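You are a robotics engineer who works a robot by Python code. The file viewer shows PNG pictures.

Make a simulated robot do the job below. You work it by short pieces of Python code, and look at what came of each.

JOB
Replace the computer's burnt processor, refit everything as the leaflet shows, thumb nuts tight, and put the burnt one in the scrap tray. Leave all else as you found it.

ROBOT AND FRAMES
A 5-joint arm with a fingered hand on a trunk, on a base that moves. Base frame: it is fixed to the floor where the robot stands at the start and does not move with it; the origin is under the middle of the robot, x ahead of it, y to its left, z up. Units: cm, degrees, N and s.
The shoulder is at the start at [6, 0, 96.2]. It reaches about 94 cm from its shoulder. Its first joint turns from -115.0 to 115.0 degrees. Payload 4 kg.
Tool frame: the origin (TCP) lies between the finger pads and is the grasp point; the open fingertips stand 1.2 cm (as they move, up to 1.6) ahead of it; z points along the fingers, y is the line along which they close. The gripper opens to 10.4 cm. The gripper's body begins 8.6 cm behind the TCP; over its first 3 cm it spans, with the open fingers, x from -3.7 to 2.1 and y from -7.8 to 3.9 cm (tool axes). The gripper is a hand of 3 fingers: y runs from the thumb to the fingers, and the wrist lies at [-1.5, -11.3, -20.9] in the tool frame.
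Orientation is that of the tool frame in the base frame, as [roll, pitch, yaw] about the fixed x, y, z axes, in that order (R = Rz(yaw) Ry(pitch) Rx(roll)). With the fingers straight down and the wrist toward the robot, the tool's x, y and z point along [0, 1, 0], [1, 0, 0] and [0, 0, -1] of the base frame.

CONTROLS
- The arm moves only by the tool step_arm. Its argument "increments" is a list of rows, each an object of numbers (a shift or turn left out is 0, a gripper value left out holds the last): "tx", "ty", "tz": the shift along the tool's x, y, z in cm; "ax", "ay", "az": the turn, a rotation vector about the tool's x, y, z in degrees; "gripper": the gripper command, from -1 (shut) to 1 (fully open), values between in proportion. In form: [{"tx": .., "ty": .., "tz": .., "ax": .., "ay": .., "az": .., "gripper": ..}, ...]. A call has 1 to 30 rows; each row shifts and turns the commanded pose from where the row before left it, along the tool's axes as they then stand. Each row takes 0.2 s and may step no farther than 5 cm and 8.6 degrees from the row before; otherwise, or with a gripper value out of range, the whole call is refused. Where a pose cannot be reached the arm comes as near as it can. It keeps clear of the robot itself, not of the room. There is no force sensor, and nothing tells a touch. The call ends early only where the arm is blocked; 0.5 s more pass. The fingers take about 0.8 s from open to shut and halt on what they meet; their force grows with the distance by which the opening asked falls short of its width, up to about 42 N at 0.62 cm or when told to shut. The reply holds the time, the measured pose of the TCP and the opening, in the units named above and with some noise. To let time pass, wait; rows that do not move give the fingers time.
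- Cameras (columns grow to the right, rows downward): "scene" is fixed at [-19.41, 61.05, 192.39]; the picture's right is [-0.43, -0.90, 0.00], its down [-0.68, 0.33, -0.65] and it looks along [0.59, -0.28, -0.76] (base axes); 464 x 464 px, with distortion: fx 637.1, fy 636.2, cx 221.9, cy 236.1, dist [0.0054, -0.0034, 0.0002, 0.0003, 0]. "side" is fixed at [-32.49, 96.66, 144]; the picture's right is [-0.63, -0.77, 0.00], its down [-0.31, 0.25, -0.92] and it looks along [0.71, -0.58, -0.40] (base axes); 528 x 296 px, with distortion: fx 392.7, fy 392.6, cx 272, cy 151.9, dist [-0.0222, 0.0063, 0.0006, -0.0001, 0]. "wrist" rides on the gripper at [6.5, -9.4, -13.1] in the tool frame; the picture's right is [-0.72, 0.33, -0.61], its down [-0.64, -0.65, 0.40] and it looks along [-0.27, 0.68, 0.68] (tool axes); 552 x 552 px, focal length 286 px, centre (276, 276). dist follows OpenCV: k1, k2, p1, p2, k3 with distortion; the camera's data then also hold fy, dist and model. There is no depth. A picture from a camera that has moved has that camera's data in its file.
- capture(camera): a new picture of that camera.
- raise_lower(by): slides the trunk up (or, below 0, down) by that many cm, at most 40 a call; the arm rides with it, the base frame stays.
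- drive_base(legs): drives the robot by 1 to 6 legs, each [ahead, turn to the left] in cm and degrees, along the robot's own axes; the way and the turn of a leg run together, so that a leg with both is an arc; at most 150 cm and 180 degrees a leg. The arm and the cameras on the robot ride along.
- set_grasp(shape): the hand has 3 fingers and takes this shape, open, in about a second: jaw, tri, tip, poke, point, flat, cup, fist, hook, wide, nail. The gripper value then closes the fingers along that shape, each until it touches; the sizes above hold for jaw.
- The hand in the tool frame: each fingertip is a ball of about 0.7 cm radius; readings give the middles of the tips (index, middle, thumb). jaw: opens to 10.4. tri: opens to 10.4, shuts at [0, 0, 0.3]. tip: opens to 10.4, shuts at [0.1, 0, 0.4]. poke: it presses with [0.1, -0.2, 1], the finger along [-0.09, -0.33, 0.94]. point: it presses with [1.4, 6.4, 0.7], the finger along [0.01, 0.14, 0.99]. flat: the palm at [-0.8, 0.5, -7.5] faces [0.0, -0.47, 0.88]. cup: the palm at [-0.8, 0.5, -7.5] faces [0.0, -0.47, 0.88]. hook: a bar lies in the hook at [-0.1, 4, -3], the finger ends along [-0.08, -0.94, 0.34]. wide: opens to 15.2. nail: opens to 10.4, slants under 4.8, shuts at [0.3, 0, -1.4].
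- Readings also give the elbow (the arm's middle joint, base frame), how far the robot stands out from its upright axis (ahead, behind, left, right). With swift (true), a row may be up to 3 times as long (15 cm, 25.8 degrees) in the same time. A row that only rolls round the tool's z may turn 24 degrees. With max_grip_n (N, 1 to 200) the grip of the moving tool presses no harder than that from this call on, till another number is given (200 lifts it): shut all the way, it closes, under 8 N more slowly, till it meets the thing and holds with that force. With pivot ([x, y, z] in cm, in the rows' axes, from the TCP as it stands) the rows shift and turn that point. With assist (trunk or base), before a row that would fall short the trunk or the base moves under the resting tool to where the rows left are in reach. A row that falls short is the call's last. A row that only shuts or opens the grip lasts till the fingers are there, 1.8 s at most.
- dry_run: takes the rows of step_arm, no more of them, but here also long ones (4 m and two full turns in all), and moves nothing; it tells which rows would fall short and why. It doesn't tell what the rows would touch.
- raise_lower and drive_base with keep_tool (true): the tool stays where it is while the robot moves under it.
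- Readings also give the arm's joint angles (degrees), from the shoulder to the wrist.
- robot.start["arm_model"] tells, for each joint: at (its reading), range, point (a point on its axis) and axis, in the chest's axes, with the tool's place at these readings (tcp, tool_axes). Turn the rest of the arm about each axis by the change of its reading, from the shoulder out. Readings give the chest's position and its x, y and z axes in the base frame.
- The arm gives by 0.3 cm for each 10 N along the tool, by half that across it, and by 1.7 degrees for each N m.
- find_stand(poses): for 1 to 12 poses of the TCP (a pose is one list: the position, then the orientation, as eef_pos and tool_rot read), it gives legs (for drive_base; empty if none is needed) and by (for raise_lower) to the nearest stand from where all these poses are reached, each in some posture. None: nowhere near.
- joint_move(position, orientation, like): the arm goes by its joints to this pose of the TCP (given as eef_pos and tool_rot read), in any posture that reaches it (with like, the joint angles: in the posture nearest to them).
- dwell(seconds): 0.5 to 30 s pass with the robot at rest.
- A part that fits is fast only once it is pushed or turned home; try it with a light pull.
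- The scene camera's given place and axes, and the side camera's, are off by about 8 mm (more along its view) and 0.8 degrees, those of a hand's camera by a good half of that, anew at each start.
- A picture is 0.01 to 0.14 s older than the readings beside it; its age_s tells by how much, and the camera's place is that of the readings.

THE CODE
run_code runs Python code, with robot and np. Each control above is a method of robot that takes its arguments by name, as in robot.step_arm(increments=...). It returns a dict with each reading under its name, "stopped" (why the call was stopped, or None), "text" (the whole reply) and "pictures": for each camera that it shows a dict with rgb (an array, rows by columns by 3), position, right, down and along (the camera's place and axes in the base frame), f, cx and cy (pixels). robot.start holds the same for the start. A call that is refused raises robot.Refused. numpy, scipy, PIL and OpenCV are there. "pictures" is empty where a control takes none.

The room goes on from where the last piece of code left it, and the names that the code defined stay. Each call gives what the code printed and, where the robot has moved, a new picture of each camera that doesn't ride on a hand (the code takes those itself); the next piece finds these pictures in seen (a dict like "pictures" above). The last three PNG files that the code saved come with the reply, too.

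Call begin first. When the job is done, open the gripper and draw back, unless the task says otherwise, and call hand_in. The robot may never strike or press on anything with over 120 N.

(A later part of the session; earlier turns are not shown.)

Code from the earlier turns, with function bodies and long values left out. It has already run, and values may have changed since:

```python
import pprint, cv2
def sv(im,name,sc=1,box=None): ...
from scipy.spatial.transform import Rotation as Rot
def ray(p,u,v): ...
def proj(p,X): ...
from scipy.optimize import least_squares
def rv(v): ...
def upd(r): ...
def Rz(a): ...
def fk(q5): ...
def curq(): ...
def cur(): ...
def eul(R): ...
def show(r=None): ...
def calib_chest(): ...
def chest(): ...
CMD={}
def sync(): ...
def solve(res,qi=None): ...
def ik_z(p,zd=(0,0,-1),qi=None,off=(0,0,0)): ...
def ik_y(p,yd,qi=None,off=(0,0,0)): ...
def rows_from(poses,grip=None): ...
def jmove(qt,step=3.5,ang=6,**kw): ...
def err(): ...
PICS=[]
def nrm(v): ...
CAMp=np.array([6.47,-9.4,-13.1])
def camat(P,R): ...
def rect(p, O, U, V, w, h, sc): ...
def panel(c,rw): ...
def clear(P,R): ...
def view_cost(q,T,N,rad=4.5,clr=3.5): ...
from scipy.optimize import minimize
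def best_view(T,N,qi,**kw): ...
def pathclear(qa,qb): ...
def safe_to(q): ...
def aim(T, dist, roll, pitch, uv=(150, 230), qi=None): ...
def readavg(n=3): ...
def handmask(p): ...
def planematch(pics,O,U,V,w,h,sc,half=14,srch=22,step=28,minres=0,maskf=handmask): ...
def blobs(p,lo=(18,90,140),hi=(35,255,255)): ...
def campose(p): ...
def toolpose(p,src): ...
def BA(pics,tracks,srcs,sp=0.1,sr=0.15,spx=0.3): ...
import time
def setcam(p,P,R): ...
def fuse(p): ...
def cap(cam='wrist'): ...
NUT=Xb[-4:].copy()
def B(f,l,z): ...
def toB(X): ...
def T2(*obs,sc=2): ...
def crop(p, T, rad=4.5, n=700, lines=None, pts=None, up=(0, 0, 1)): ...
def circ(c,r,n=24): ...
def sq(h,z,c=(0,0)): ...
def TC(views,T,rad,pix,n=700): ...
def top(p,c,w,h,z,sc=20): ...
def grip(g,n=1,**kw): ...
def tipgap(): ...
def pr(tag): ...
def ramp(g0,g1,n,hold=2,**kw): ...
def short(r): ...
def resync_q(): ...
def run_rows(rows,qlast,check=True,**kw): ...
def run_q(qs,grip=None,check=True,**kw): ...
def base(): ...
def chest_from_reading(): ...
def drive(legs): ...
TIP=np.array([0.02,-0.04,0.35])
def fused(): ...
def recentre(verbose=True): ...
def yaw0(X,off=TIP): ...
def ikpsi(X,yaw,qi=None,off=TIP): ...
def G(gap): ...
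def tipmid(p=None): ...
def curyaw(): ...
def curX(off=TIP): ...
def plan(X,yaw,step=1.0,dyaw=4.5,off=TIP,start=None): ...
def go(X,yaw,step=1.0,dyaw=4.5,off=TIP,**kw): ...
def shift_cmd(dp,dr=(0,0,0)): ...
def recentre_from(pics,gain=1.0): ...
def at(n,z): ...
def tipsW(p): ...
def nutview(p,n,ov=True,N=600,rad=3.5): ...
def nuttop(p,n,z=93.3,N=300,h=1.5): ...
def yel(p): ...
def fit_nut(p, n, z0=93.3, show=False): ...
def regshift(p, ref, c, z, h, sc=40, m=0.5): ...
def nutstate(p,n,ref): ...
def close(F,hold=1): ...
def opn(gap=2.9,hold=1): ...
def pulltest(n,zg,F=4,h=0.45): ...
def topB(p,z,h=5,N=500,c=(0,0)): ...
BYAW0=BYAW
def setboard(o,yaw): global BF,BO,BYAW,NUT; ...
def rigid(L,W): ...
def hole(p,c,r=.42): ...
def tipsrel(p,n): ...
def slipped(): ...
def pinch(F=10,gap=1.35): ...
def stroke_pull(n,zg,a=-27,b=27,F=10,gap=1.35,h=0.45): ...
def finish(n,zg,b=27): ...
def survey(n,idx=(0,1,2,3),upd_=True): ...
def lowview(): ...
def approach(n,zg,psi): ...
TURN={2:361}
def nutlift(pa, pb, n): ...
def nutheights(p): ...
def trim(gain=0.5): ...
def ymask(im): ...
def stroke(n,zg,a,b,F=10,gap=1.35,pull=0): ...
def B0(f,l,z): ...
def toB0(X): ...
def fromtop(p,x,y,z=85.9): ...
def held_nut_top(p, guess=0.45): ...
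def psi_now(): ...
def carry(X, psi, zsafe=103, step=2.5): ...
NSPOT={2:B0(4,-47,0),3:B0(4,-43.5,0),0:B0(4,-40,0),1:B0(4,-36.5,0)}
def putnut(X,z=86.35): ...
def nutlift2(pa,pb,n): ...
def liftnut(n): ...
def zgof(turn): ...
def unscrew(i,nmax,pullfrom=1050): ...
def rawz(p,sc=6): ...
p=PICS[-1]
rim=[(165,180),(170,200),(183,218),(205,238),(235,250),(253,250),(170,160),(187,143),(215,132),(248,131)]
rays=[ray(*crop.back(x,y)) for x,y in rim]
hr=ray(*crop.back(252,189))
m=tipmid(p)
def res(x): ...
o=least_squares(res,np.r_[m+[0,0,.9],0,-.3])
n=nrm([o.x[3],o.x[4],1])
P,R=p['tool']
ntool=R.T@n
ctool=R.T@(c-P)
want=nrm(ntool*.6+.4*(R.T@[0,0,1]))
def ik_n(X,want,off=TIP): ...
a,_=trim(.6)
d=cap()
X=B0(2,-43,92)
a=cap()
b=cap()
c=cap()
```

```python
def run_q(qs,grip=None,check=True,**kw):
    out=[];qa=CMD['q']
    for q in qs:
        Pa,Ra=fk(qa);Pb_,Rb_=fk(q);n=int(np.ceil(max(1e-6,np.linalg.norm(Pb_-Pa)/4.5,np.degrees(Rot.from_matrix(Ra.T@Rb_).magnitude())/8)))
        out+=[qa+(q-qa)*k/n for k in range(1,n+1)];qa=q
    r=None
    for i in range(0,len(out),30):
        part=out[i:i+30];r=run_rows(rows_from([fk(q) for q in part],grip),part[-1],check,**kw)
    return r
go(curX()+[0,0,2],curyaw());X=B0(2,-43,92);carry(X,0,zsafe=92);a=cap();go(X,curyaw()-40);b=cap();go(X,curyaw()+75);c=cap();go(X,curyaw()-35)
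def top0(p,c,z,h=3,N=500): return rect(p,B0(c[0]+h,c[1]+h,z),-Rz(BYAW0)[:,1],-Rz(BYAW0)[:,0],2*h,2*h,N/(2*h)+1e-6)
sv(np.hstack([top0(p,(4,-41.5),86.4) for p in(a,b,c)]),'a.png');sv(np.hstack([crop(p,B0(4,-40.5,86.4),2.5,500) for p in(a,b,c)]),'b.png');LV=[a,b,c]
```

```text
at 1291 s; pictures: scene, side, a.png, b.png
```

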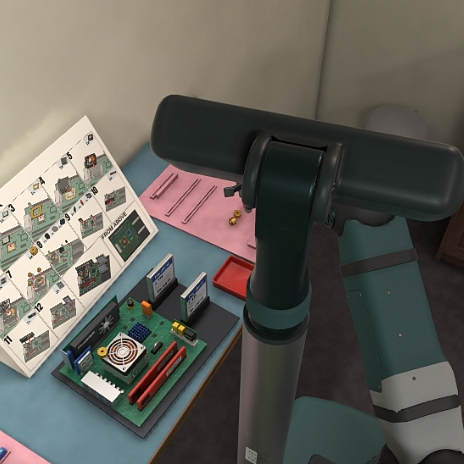

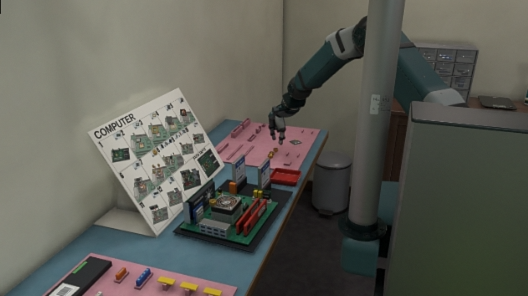

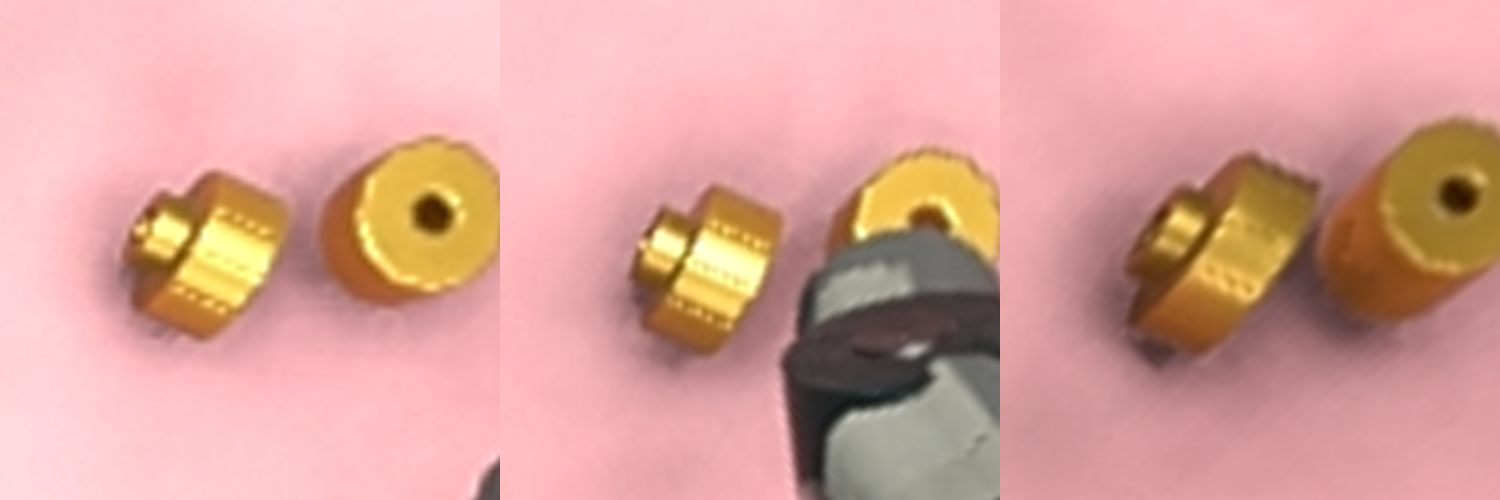

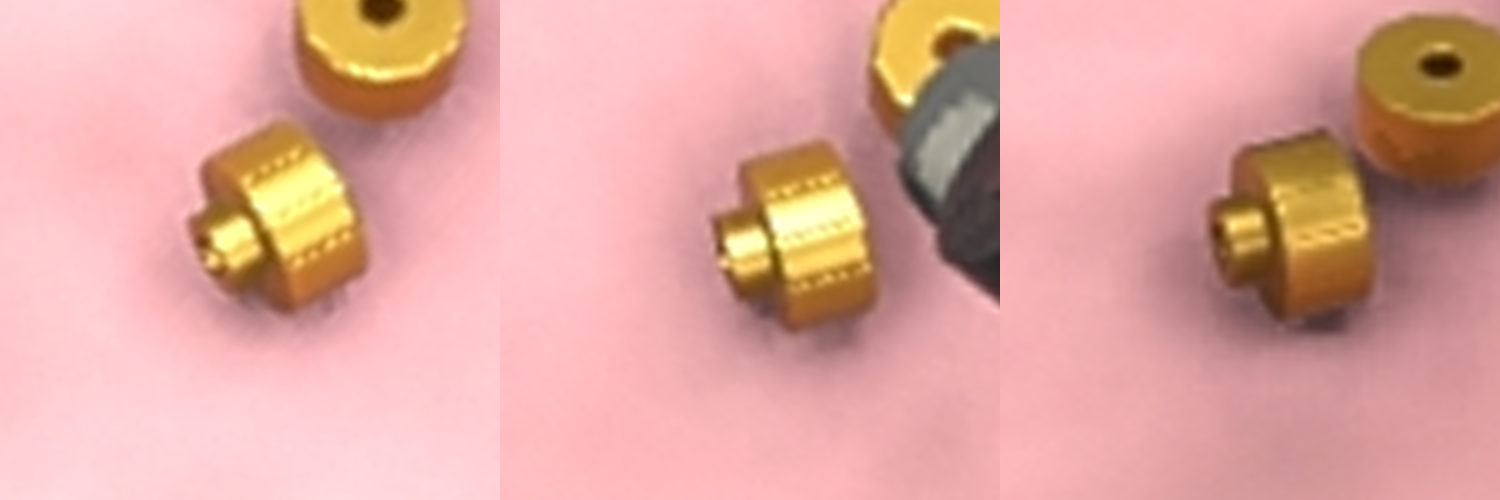

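```python
def nut_polys(c,n):
    # c: centre of the head, n: axis towards the top face
    n=nrm(n);u=nrm(np.cross(n,[0.01,0.02,1]) if abs(n[2])<.9 else np.cross(n,[1,0,0]));v=np.cross(n,u);t=np.linspace(0,2*np.pi,24,endpoint=False)
    ring=np.outer(np.cos(t),u)+np.outer(np.sin(t),v)
    return [np.vstack([c+n*a+ring*r,c+n*b+ring*r]) for a,b,r in((.45,-.45,.885),(-.45,-.95,.43))]
def gold(p):
    f=p['rgb'].astype(np.float32);return np.clip(((f[...,1]-f[...,2])-8)/25,0,1)
def sil(p,polys,box,sc=4):
    m=np.zeros(((box[3]-box[1])*sc,(box[2]-box[0])*sc),np.uint8)
    for P_ in polys:
        uv=(proj(p,P_)-box[:2]+.5)*sc-.5;cv2.fillConvexPoly(m,cv2.convexHull(np.round(uv*16).astype(np.int32)),255,cv2.LINE_AA,4)
    return cv2.resize(m,None,fx=1/sc,fy=1/sc,interpolation=cv2.INTER_AREA)/255.
def fit_lying(pics,c0,yaw,others=(),zfix=None):
    data=[]
    for p in pics:
        uv=proj(p,c0).round().astype(int);box=np.array([uv[0]-32,uv[1]-32,uv[0]+32,uv[1]+32]);g=gold(p)[box[1]:box[3],box[0]:box[2]]
        w=np.ones_like(g)
        for o in others: w*=1-cv2.dilate((sil(p,nut_polys(o,[0,0,1]),box)>0).astype(np.uint8),np.ones((7,7)))
        data.append((p,box,g,w))
    def un(x): return np.array([x[0],x[1],x[2] if zfix is None else zfix]),np.array([np.cos(x[3]),np.sin(x[3]),0])
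    def cost(x): return sum((w*(sil(p,nut_polys(*un(x)),b)-g)**2).sum() for p,b,g,w in data)
    x0=np.r_[c0,np.radians(yaw)];o=minimize(cost,x0,method='Nelder-Mead',options=dict(initial_simplex=np.vstack([x0,x0+.2*np.eye(4)]),xatol=.003,fatol=.1))
    c,n=un(o.x);print('fit',toB0(c),np.degrees(o.x[3])-BYAW0,o.fun);return c,np.degrees(o.x[3])
LC,LY=fit_lying(LV,B0(3.76,-41.2,86.4),BYAW0-113,[B0(3.95,-43.4,86.45)])
def nutlines(c,n): return [np.vstack([P_[i:i+24],P_[i]]) for P_ in nut_polys(c,n) for i in(0,24)]
n=Rz(LY)[:,0];sv(np.hstack([crop(p,LC,2,500,lines=nutlines(LC,n)) for p in LV]),'a.png');print('psi',LY+90-yaw0(LC))
```

```text
fit [  3.84 -41.11  86.43] -115.99257485515312 151.49382689737064
psi 10.473310088013754
at 1291 s; pictures: a.png
```

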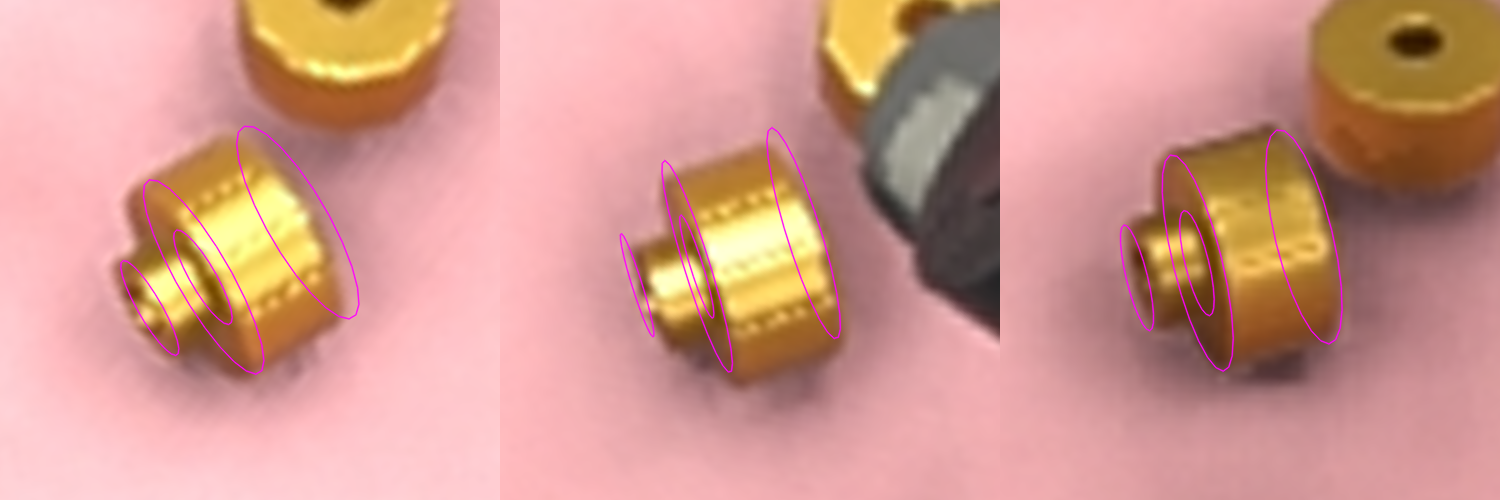

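```python
def descend(X,yaw,h=2.2,step=.5):
    X=np.array(X,float);go(X+[0,0,h+1],yaw,step=1.5);trim(.5);go(X+[0,0,h],yaw);trim(.5);go(X,yaw,step=step)
def softpinch(F=5,gap=1.5,pre=2.1):
    upd(robot.step_arm(increments=[{'gripper':G(pre)},{}],max_grip_n=F));upd(robot.step_arm(increments=[{'gripper':G(gap)},{},{}]));upd(robot.dwell(seconds=1));pr('pinch')
opn(2.8);descend(at(LC,86.45),LY+90);a=cap();print(tipmid(a)-LC);softpinch();b=cap()
go(curX()+[0,0,.7],curyaw(),step=.35);c=cap();pr('')
sv(np.hstack([crop(p,LC,2.5,500,pts=tipsW(p)[::2]) for p in(a,b,c)]),'a.png')
```

```text
[ 0.04 -0.01  0.2 ]
pinch 1.94 1.42 [-0.04, 1.53, 0.25] [0.09, -1.29, 0.2] 1298.9
 1.93 1.42 [-0.04, 1.53, 0.25] [0.09, -1.29, 0.2] 1299.8
at 1300 s; pictures: scene, side, a.png
```

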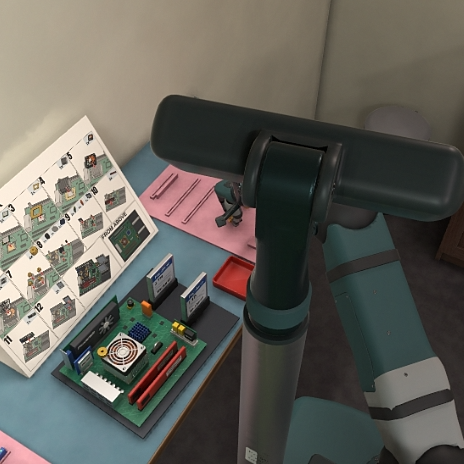

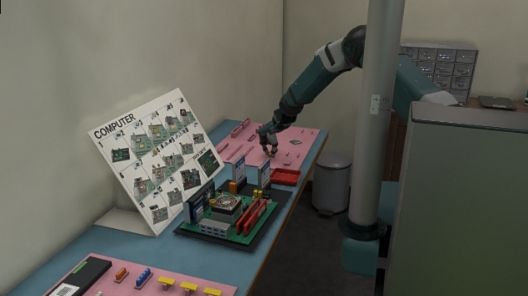

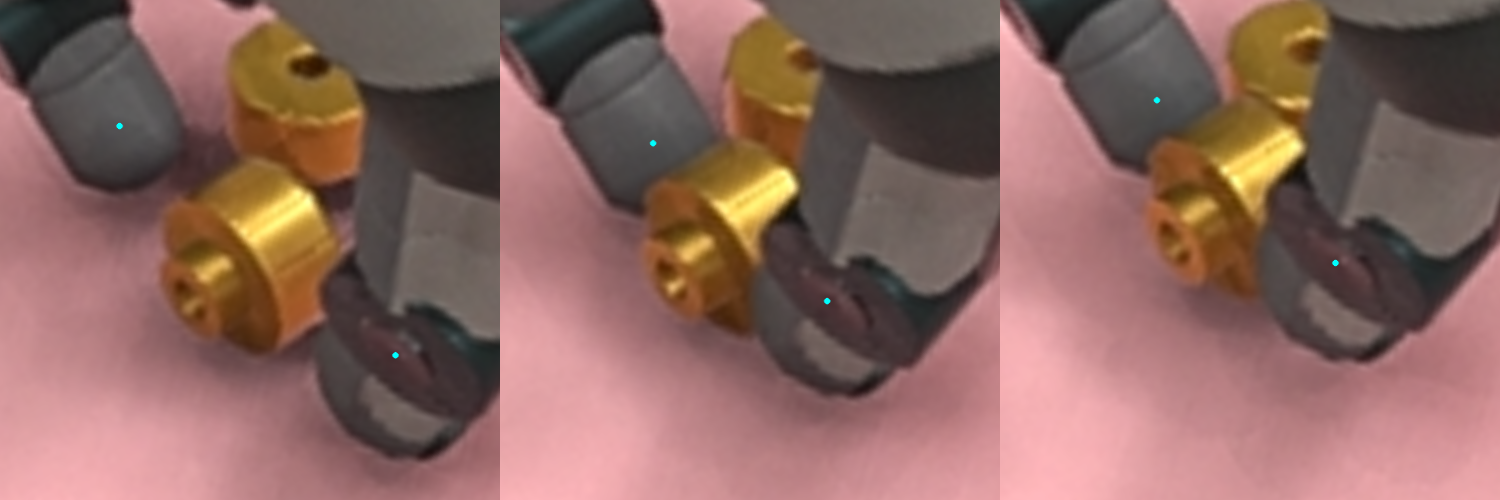

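```python
def release(gaps=(2.0,2.4,2.8)): upd(robot.step_arm(increments=[{'gripper':G(g)} for g in gaps]+[{},{}]))
def looklying(X,yaw):
    y0=yaw0(X);go(at(X,90.5),curyaw(),step=1);a=cap();go(at(X,91)+Rz(y0)@[-1,-2.5,0],y0-25);b=cap();go(curX(),y0+20);c=cap()
    LC,LY=fit_lying([a,b,c],at(X,86.43),yaw,[B0(3.95,-43.4,86.45)]);n=Rz(LY)[:,0]
    sv(np.hstack([crop(p,LC,2,500,lines=nutlines(LC,n)) for p in(a,b,c)]),'a.png');print('psi',LY+90-yaw0(LC));return LC,LY
X=B0(4,-38,87.15);go(X,yaw0(X)-14);go(at(X,86.45),curyaw(),step=.25);p=cap();print(tipmid(p));release()
LC,LY=looklying(X,curyaw()-90)
```

```text
[63.69 19.55 86.77]
fit [  4.24 -38.07  86.25] -138.02352632475237 107.51481802063896
psi -13.824660020940591
at 1310 s; pictures: scene, side, a.png
```

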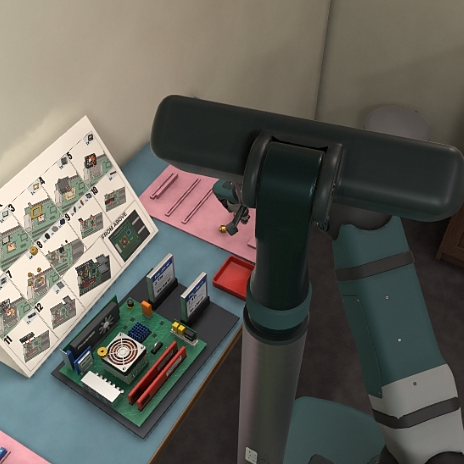

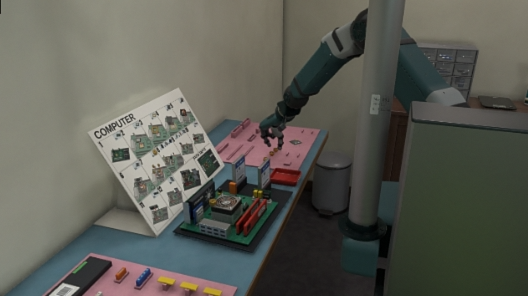

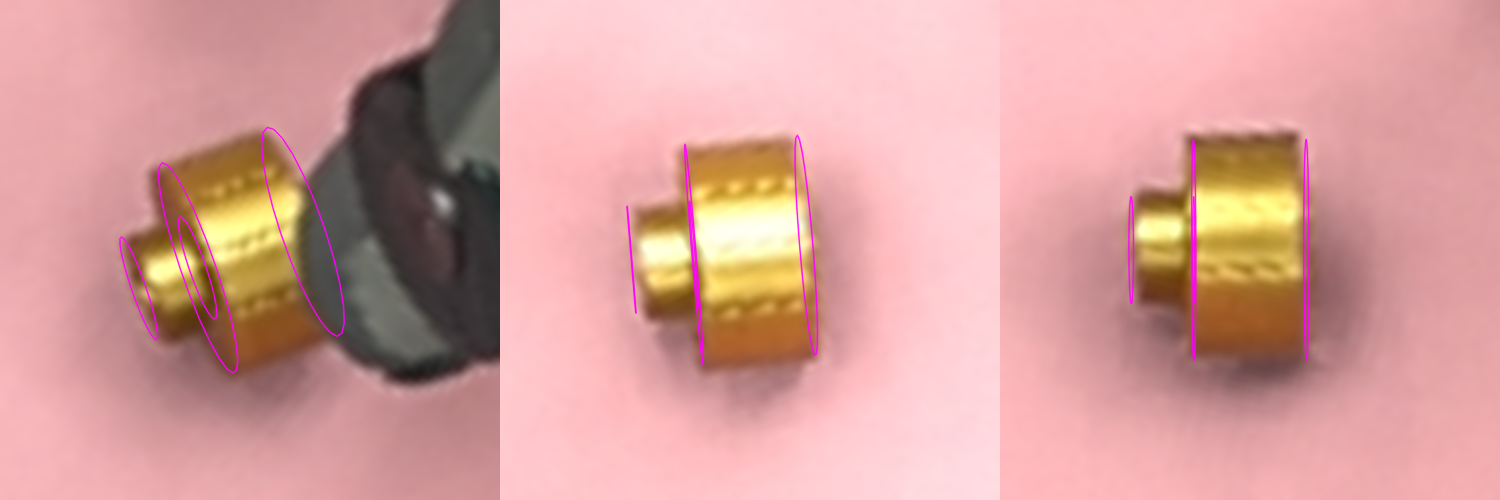

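```python
LC,LY=fit_lying(PICS[-2:],at(LC,86.4),LY,zfix=86.4)
descend(at(LC,86.35),LY+90);a=cap();print(tipmid(a)-LC);softpinch();assert not slipped()
go(curX()+[0,0,.5],curyaw(),step=.35)
X=B0(4,-38,86.85);go(X,yaw0(X)-38);b=cap();go(at(X,86.3),curyaw(),step=.25);p=cap();print(tipmid(p));release()
sv(np.hstack([crop(q_,at(X,86.5),2.5,500) for q_ in(b,p)]),'b.png')
def looklying(X,yaw):
    y0=yaw0(X);go(at(X,90.5),curyaw(),step=1);go(at(X,91)+Rz(y0)@[-1,-2.5,0],y0-25);b=cap();go(curX(),y0+20);c=cap()
    LC,LY=fit_lying([b,c],at(X,86.4),yaw,zfix=86.4);n=Rz(LY)[:,0]
    sv(np.hstack([crop(p,LC,2,500,lines=nutlines(LC,n)) for p in(b,c)]),'a.png');print('psi',LY+90-yaw0(LC));return LC,LY
LC,LY=looklying(X,curyaw()-90)
```

```text
fit [  4.19 -38.01  86.4 ] -137.2875599436414 43.30203825692427
[ 0.1  -0.1   0.15]
pinch 1.58 1.46 [0.13, 1.34, 0.38] [0.06, -1.52, 0.18] 1317.0
[63.64 19.69 86.68]
fit [  4.41 -38.07  86.4 ] -156.7484485983293 70.35233723027288
psi -32.631316658256154
at 1327 s; pictures: scene, side, b.png, a.png
```

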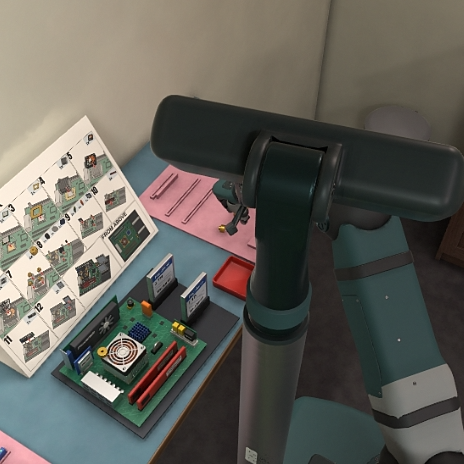

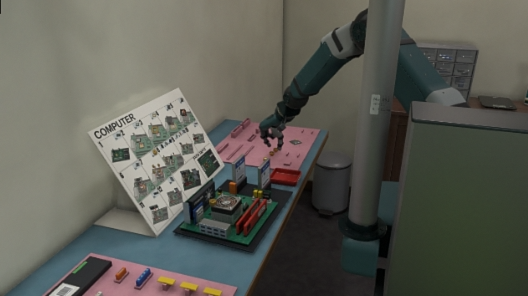

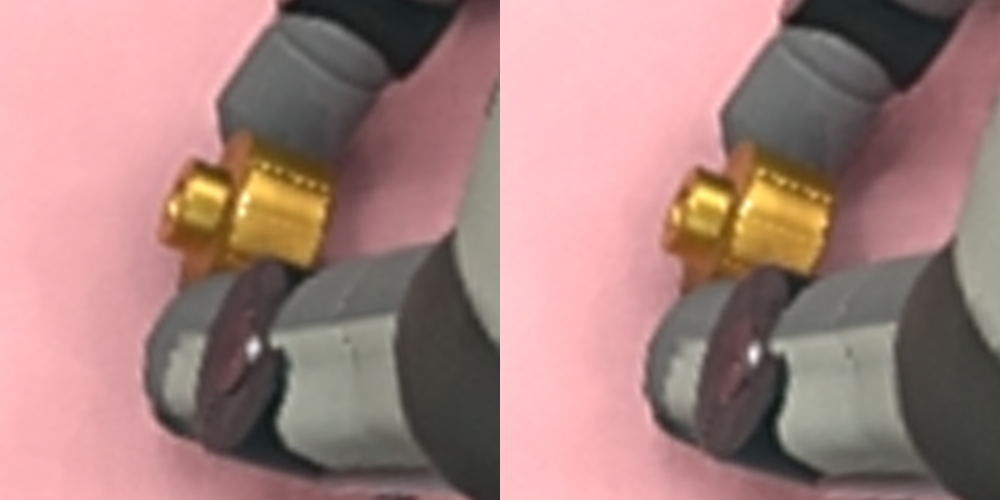

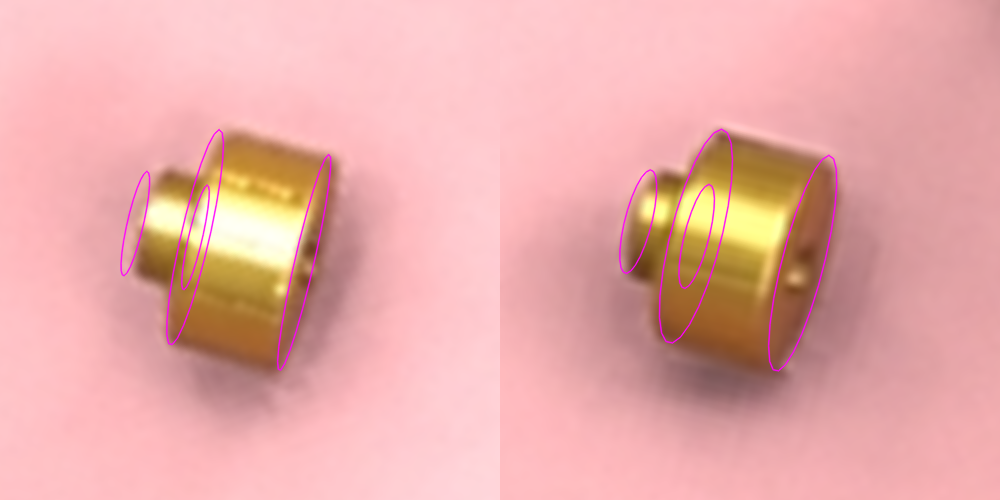

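```python
descend(at(LC,86.3)+Rz(LY)@[.05,0,0],yaw0(LC)-38);a=cap();print(tipmid(a)-LC);softpinch();assert not slipped()
go(curX()+[0,0,2.0],curyaw(),step=.5);b=cap()
X=B0(4,-39.3,88.5)
for psi in(46,49,52):
    q=ikpsi(at(X,86.4),yaw0(X)+psi);P,R=fk(q);print(psi,np.degrees(np.arccos(-R[2,2])),toB0(P+R@CAMp),q)
go(X,yaw0(X)+49,dyaw=3.5);c=cap();pr('')
sv(np.hstack([crop(q_,tipmid(q_),2.5,500) for q_ in(a,b,c)]),'b.png')
```

```text
[-0.03  0.03  0.16]
pinch 2.05 1.54 [0.05, 1.39, 0.34] [0.17, -1.55, 0.22] 1335.1
46 44.07238880918228 [ -7.82 -27.32  91.58] [-53.46  50.66  97.13 -22.76 -58.14]
49 50.0032806926125 [ -8.54 -27.51  90.1 ] [-53.7   51.42  99.38 -29.91 -63.21]
52 57.510694690270356 [ -9.25 -27.84  88.18] [-53.95  53.05 101.54 -39.19 -69.03]
 1.63 1.4 [-0.03, 1.38, 0.33] [0.12, -1.42, 0.23] 1341.8
at 1342 s; pictures: scene, side, b.png
```

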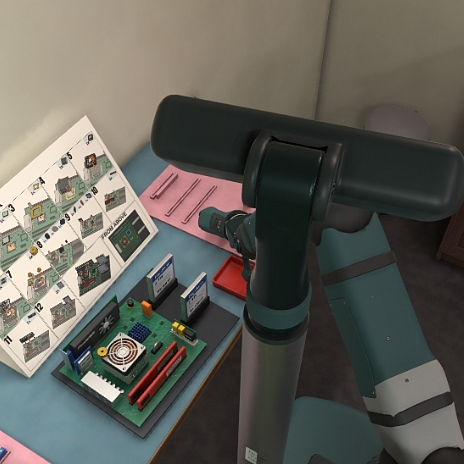

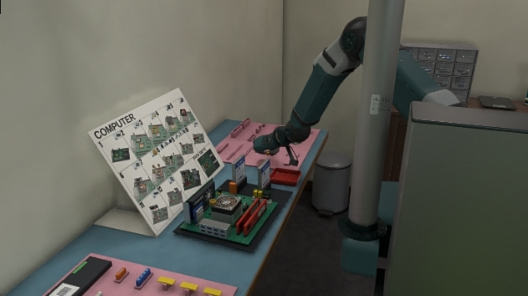

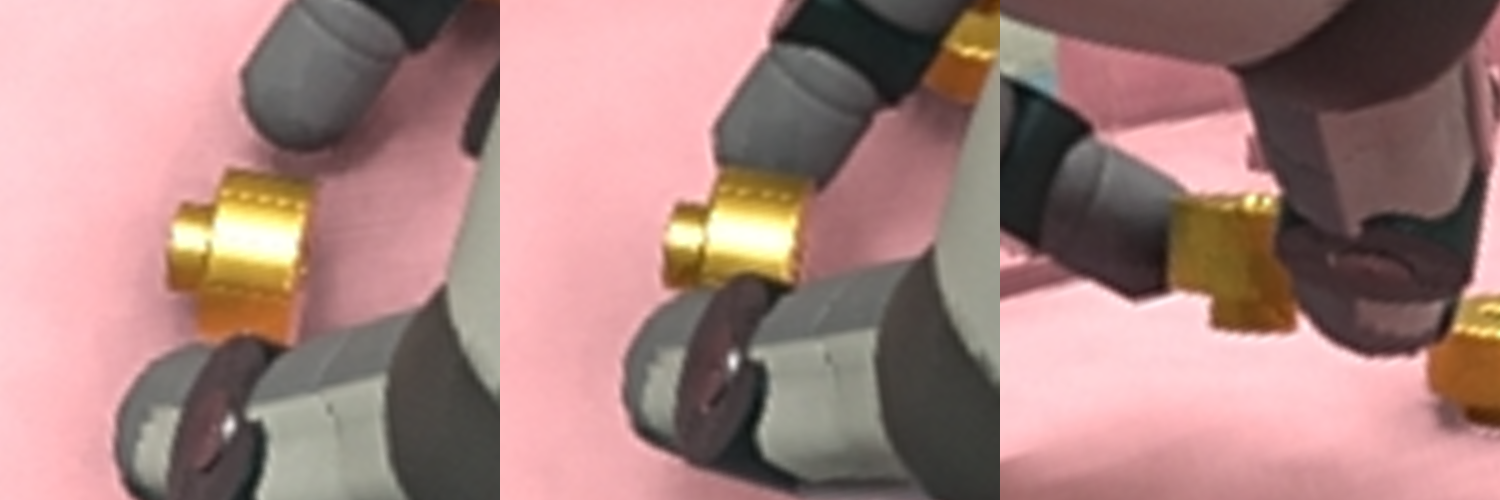

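```python
trim(.6);go(at(X,87.2),curyaw(),step=.5);a,dp=trim(.5);go(at(X,86.35),curyaw(),step=.25);b=cap();print(tipmid(b));release();c=cap()
go(at(X,89.5),curyaw(),step=.6);go(at(X,91),yaw0(X));d=cap()
sv(np.hstack([crop(q_,at(X,86.4),2.5,400) for q_ in(a,b,c,d)]),'b.png');NSPOT[1]=X
```

```text
[64.35 18.62 86.56]
at 1350 s; pictures: scene, side, b.png
```

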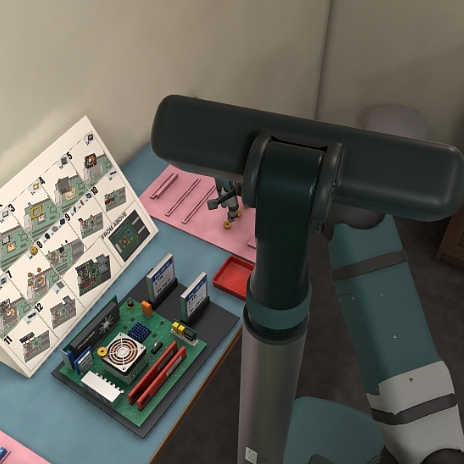

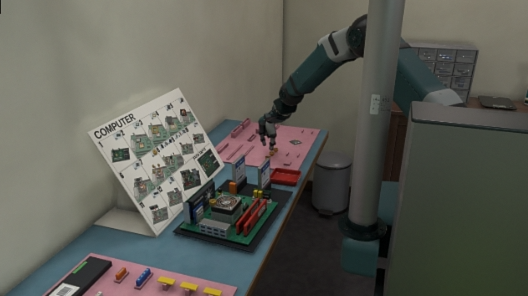

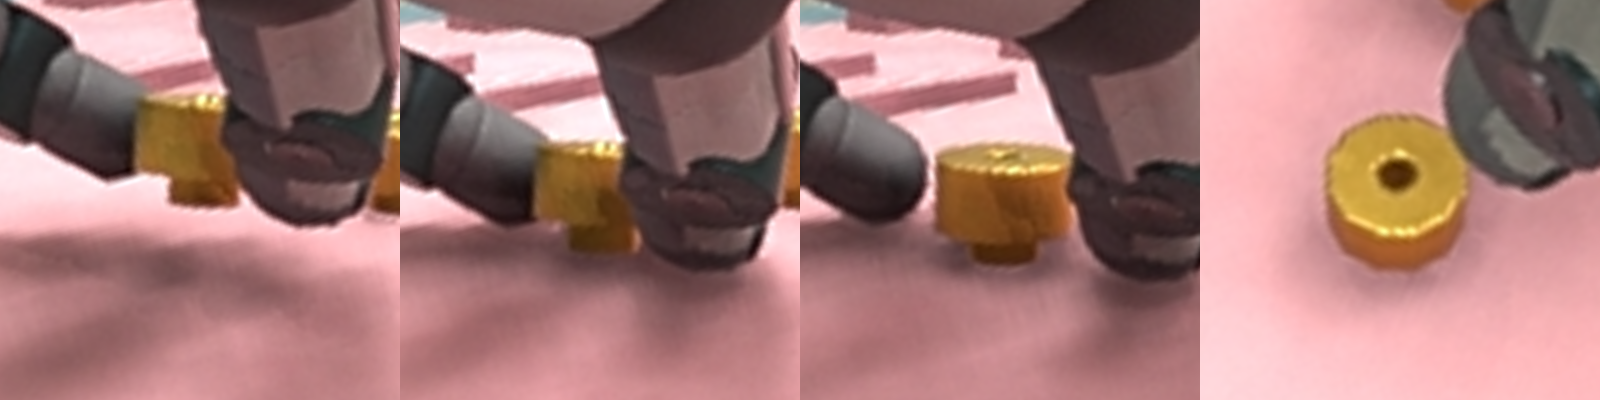

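```python
NSPOT[0]=B0(4,-35.9,0)
def zgof(turn): return max(92.88,92.84+turn/360*0.075)
def stroke(n,zg,a,b,F=10,gap=1.35,pull=0,dz=0):
    y0=yaw0(n);go(at(n,zg),y0+a,dyaw=6,check=False);p,dp=trim(0.4)
    run_q(plan(at(n,zg),y0+a)*2,grip=G(2.1),check=False,max_grip_n=F)
    upd(robot.step_arm(increments=[{'gripper':G(gap)},{},{}]))
    for i in range(4):
        if tipgap()>gap-.4:break
        upd(robot.dwell(seconds=.5))
    if slipped(): pr('SLIP at close');raise RuntimeError('slip')
    g=tipgap();L=None
    go(at(n,zg+dz),y0+b,dyaw=5.5,check=False)
    if slipped(): pr('SLIP in stroke');raise RuntimeError('slip')
    g2=tipgap();pa=cap();e=tipmid(pa)-at(n,zg+dz)
    if pull:
        go(at(n,zg+pull),y0+b,step=.25,check=False);pb=cap();L=nutlift2(pa,pb,n);stroke.pics=(pa,pb)
        if not L<0.18: print('FREE?',L,e);return True
    print(f'[{dp} {g} {g2} {e} {L}]');opn(2.7);return False
carry(B(-2.5,-5,100),0);trim(.7);ps=survey(NUT[0],(0,),False) if False else None
a=cap();go(curX(),curyaw()-30);b=cap();print([hole(p,NUT[0])-NUT[0] for p in(a,b)])
approach(NUT[0],zgof(0),-33);t=time.time();free=unscrew(0,12);print(free,TURN,time.time()-t)
go(at(NUT[0],95.5),curyaw(),step=.8);go(B(-2.5,-5,100),yaw0(NUT[2]),step=1.5);p=lowview();print(nutheights(p))
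sv(crop(p,B(0,0,92.5),4.5,1000,lines=[circ(n,.9) for n in NUT]+[sq(3,92.0)]),'a.png')
```

```text
[array([-0.03, -0.  ,  0.  ]), array([-0.02,  0.02,  0.  ])]
[[-0.01  0.07  0.05] 1.04 1.05 [-0.11  0.01  0.07] None]
[[-0.06  0.1   0.05] 1.2 1.23 [-0.14  0.12  0.05] None]
[[-0.09  0.04  0.04] 1.35 1.02 [-0.02  0.02  0.01] None]
[[ 0.06  0.1  -0.  ] 1.46 1.22 [-0.37  0.15  0.06] None]
[[-0.06  0.06 -0.02] 1.22 1.39 [-0.21  0.03  0.1 ] None]
[[-0.07  0.05 -0.  ] 1.31 1.4 [-0.05 -0.13  0.09] None]
[[-0.11 -0.06 -0.07] 1.32 1.35 [-0.07  0.04  0.15] None]
[[-0.03  0.04  0.07] 1.37 1.27 [ 0.06 -0.06  0.1 ] None]
[[ 0.01  0.03 -0.07] 1.69 1.41 [-0.11 -0.08  0.13] None]
[[-0.03  0.03 -0.  ] 1.41 1.28 [-0.08  0.04  0.04] None]
[[-0.05  0.02  0.08] 1.37 1.47 [-0.16  0.07  0.14] None]
[[-0.2   0.07 -0.06] 1.38 1.24 [-0.11  0.14  0.05] None]
False {2: 1753, 0: 792, 1: 1188, 3: 1782} 234.91504049301147
[ 0.04  0.3   0.02 -0.1 ]
at 1485 s; pictures: scene, side, a.png
```

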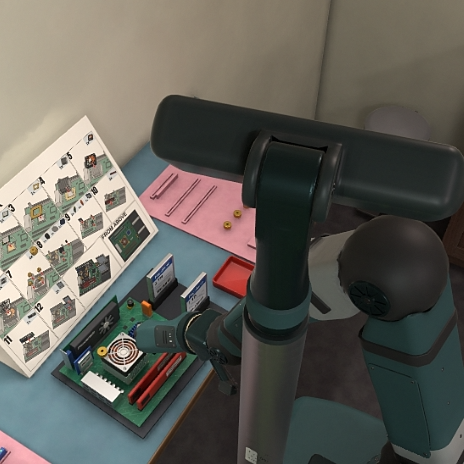

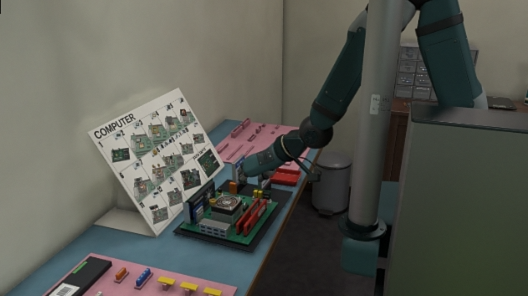

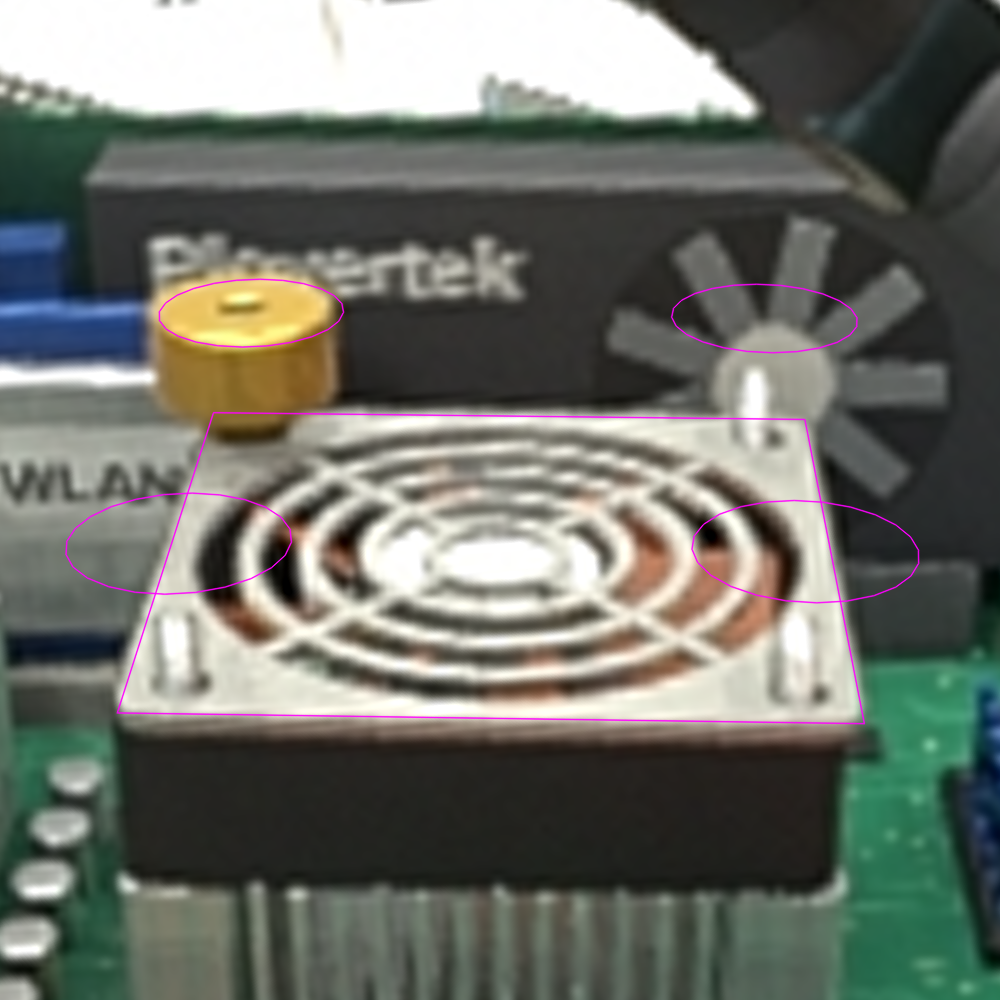

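```python
def zgof(turn): return max(92.88,92.84+turn/360*0.06)
approach(NUT[0],zgof(TURN[0]),-33);t=time.time();free=unscrew(0,18,1180);print(free,TURN,time.time()-t)
sv(np.hstack([nutview(p,NUT[0],N=500,rad=2.5) for p in stroke.pics]),'a.png')
```

```text
[[-0.05  0.14  0.12] 1.28 1.36 [-0.18  0.01  0.11] None]
[[-0.01 -0.01  0.03] 1.44 1.29 [-0.1   0.06  0.  ] None]
[[-0.01  0.03  0.13] 1.49 1.37 [-0.08 -0.03  0.  ] None]
[[-0.11  0.09  0.01] 1.31 1.45 [-0.04  0.01  0.05] None]
[[-0.08 -0.    0.09] 1.51 1.26 [-0.16  0.1   0.01] None]
[[-0.06  0.05  0.1 ] 1.39 1.29 [-0.11  0.02 -0.02] None]
[[ 0.05 -0.04  0.06] 1.5 1.35 [-0.06 -0.06 -0.02] -0.09]
[[ 0.02  0.1  -0.11] 1.34 1.42 [-0.16  0.03 -0.02] -0.05]
[[-0.03  0.07  0.04] 1.29 1.36 [-0.14  0.06  0.12] -0.05]
[[0.08 0.07 0.03] 1.38 1.31 [-0.08  0.05  0.03] 0.0]
[[-0.15 -0.05  0.  ] 1.42 1.28 [-0.21  0.05  0.12] -0.02]
[[-0.02  0.01  0.05] 1.42 1.42 [-0.04  0.06 -0.02] -0.05]
[[0.01 0.02 0.12] 1.4 1.25 [-0.17  0.03  0.08] -0.07]
[[ 0.03  0.05 -0.04] 1.35 1.32 [-0.21  0.09  0.01] -0.05]
[[-0.13  0.09  0.13] 1.27 1.56 [-0.14  0.08 -0.03] -0.07]
[[-0.03  0.11  0.02] 1.41 1.27 [-0.23  0.03  0.03] -0.02]
[[-0.07  0.01 -0.05] 1.52 1.53 [-0.03 -0.01 -0.04] -0.05]
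[[-0.09  0.13  0.06] 1.42 1.49 [0.03 0.07 0.09] -0.07]
False {2: 1753, 0: 1980, 1: 1188, 3: 1782} 351.44996762275696
at 1668 s; pictures: scene, side, a.png
```

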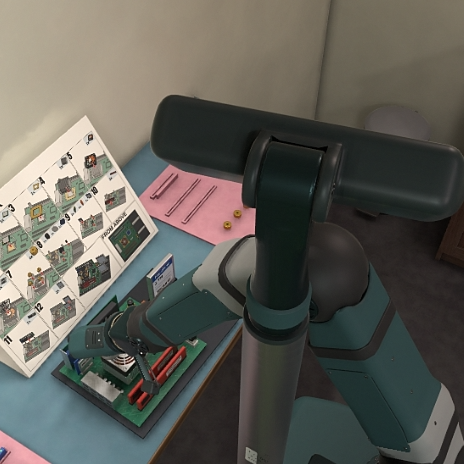

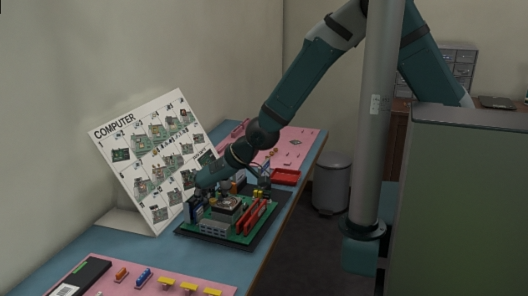

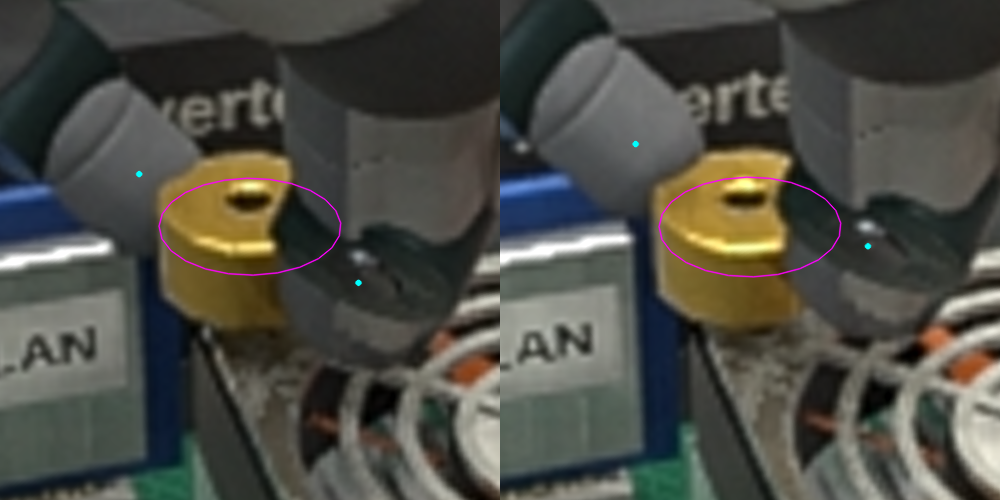

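```python
go(at(NUT[0],95.5),curyaw(),step=.8);go(B(-2.5,-5,100),yaw0(NUT[2]),step=1.5);p=lowview();print(nutheights(p))
sv(crop(p,B(0,0,92.5),4.5,1000,lines=[circ(n,.9) for n in NUT]+[sq(3,92.0)]),'b.png')
n=NUT[0];approach(n,93.08,0);trim(.5);go(at(n,93.08),curyaw());softpinch(8,1.35);pa=cap();print(tipsrel(pa,n));go(at(n,93.5),curyaw(),step=.15);pb=cap();print(tipsrel(pb,n),nutlift(pa,pb,n))
sv(np.hstack([nutview(p,NUT[0],N=500,rad=2.5) for p in(pa,pb)]),'a.png')
```

```text
[-0.19  0.1   0.07 -0.09]
pinch 1.76 1.41 [0.12, 1.41, 0.29] [0.16, -1.4, 0.21] 1683.8
[array([ 1.46,  0.03, -0.19]), array([-1.35,  0.07, -0.11])]
[array([ 1.42,  0.16, -0.01]), array([-1.4 ,  0.14,  0.02])] -0.03
at 1685 s; pictures: scene, side, b.png, a.png
```

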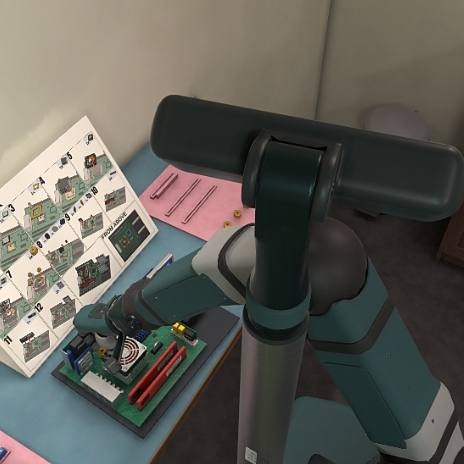

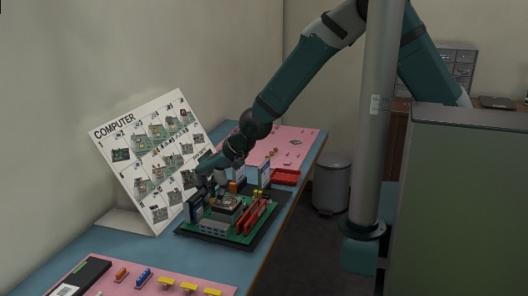

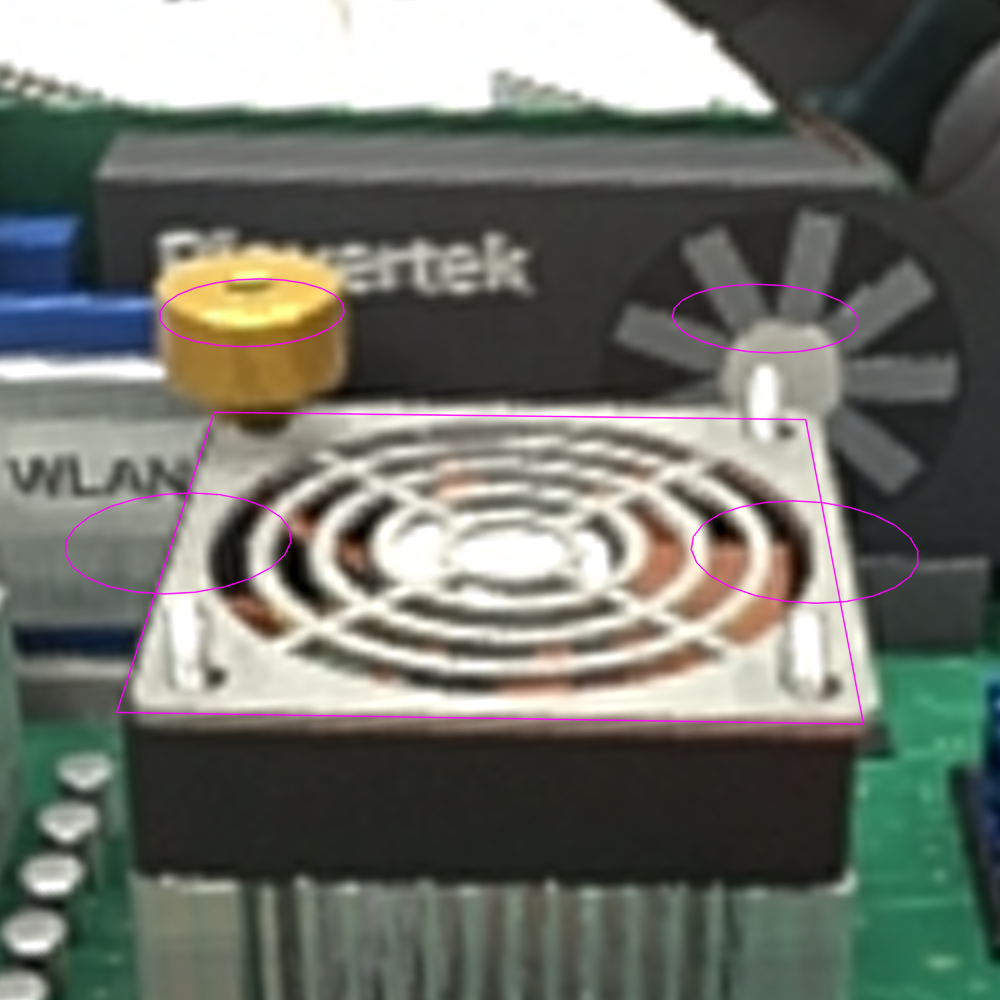

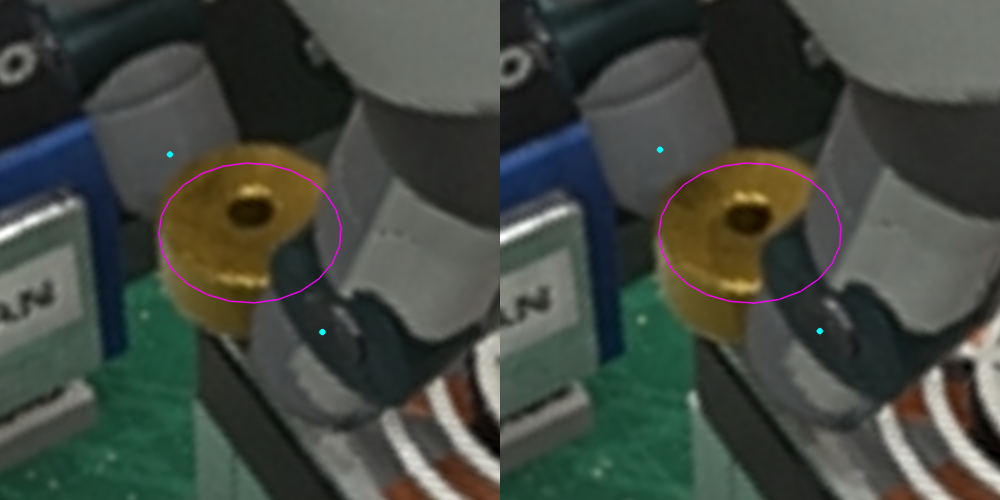

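```python
go(at(n,93.1),curyaw(),step=.2);opn(2.7)
for k in range(8):
    free=stroke(n,93.1,-33,33,F=8,gap=1.35,pull=0.4);TURN[0]+=66
    if free:break
print(free,TURN)
sv(np.hstack([nutview(p,NUT[0],N=500,rad=2.5) for p in stroke.pics]),'a.png')
```

```text
[[-0.03  0.04  0.03] 1.57 1.31 [0.   0.05 0.05] -0.05]
[[0.01 0.11 0.2 ] 1.28 1.33 [-0.13  0.    0.01] -0.05]
[[-0.01 -0.05  0.01] 1.51 1.32 [-0.05  0.    0.08] 0.17]
[[ 0.05  0.04 -0.03] 1.33 1.3 [-0.03  0.09 -0.08] -0.05]
[[ 0.03  0.05 -0.01] 1.44 1.44 [-0.11 -0.05 -0.1 ] 0.12]
[[ 0.01  0.01 -0.01] 1.34 1.34 [-0.03 -0.   -0.04] 0.07]
[[-0.03  0.03 -0.08] 1.31 1.24 [-0.17  0.04  0.04] 0.09]
[[-0.05 -0.07 -0.07] 1.28 1.42 [-0.04 -0.09  0.01] 0.16]
False {2: 1753, 0: 2508, 1: 1188, 3: 1782}
at 1770 s; pictures: scene, side, a.png
```

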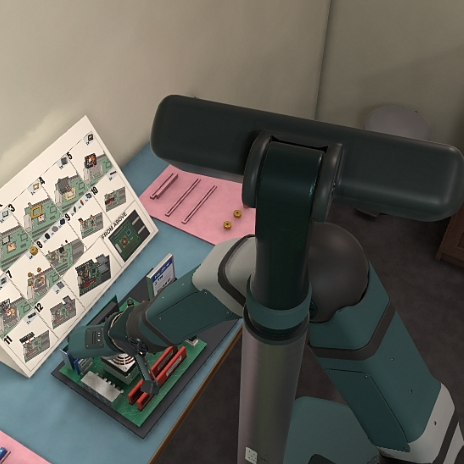

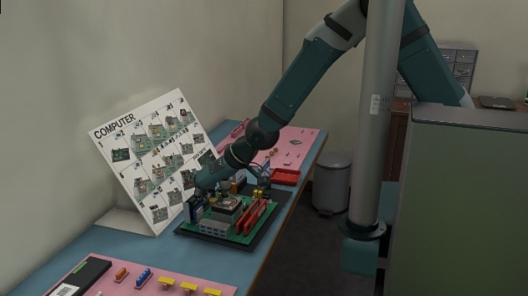

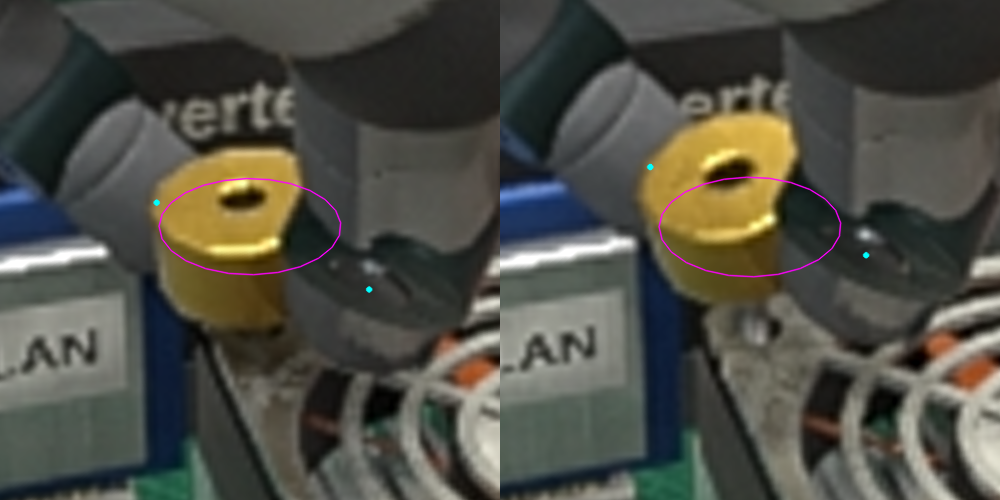

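```python
a=cap();go(at(n,93.5),yaw0(n));b=cap()
sv(np.hstack([nutview(p,NUT[0],N=600,rad=2.5) for p in(a,b)]),'a.png')
```

```text
at 1772 s; pictures: scene, side, a.png
```

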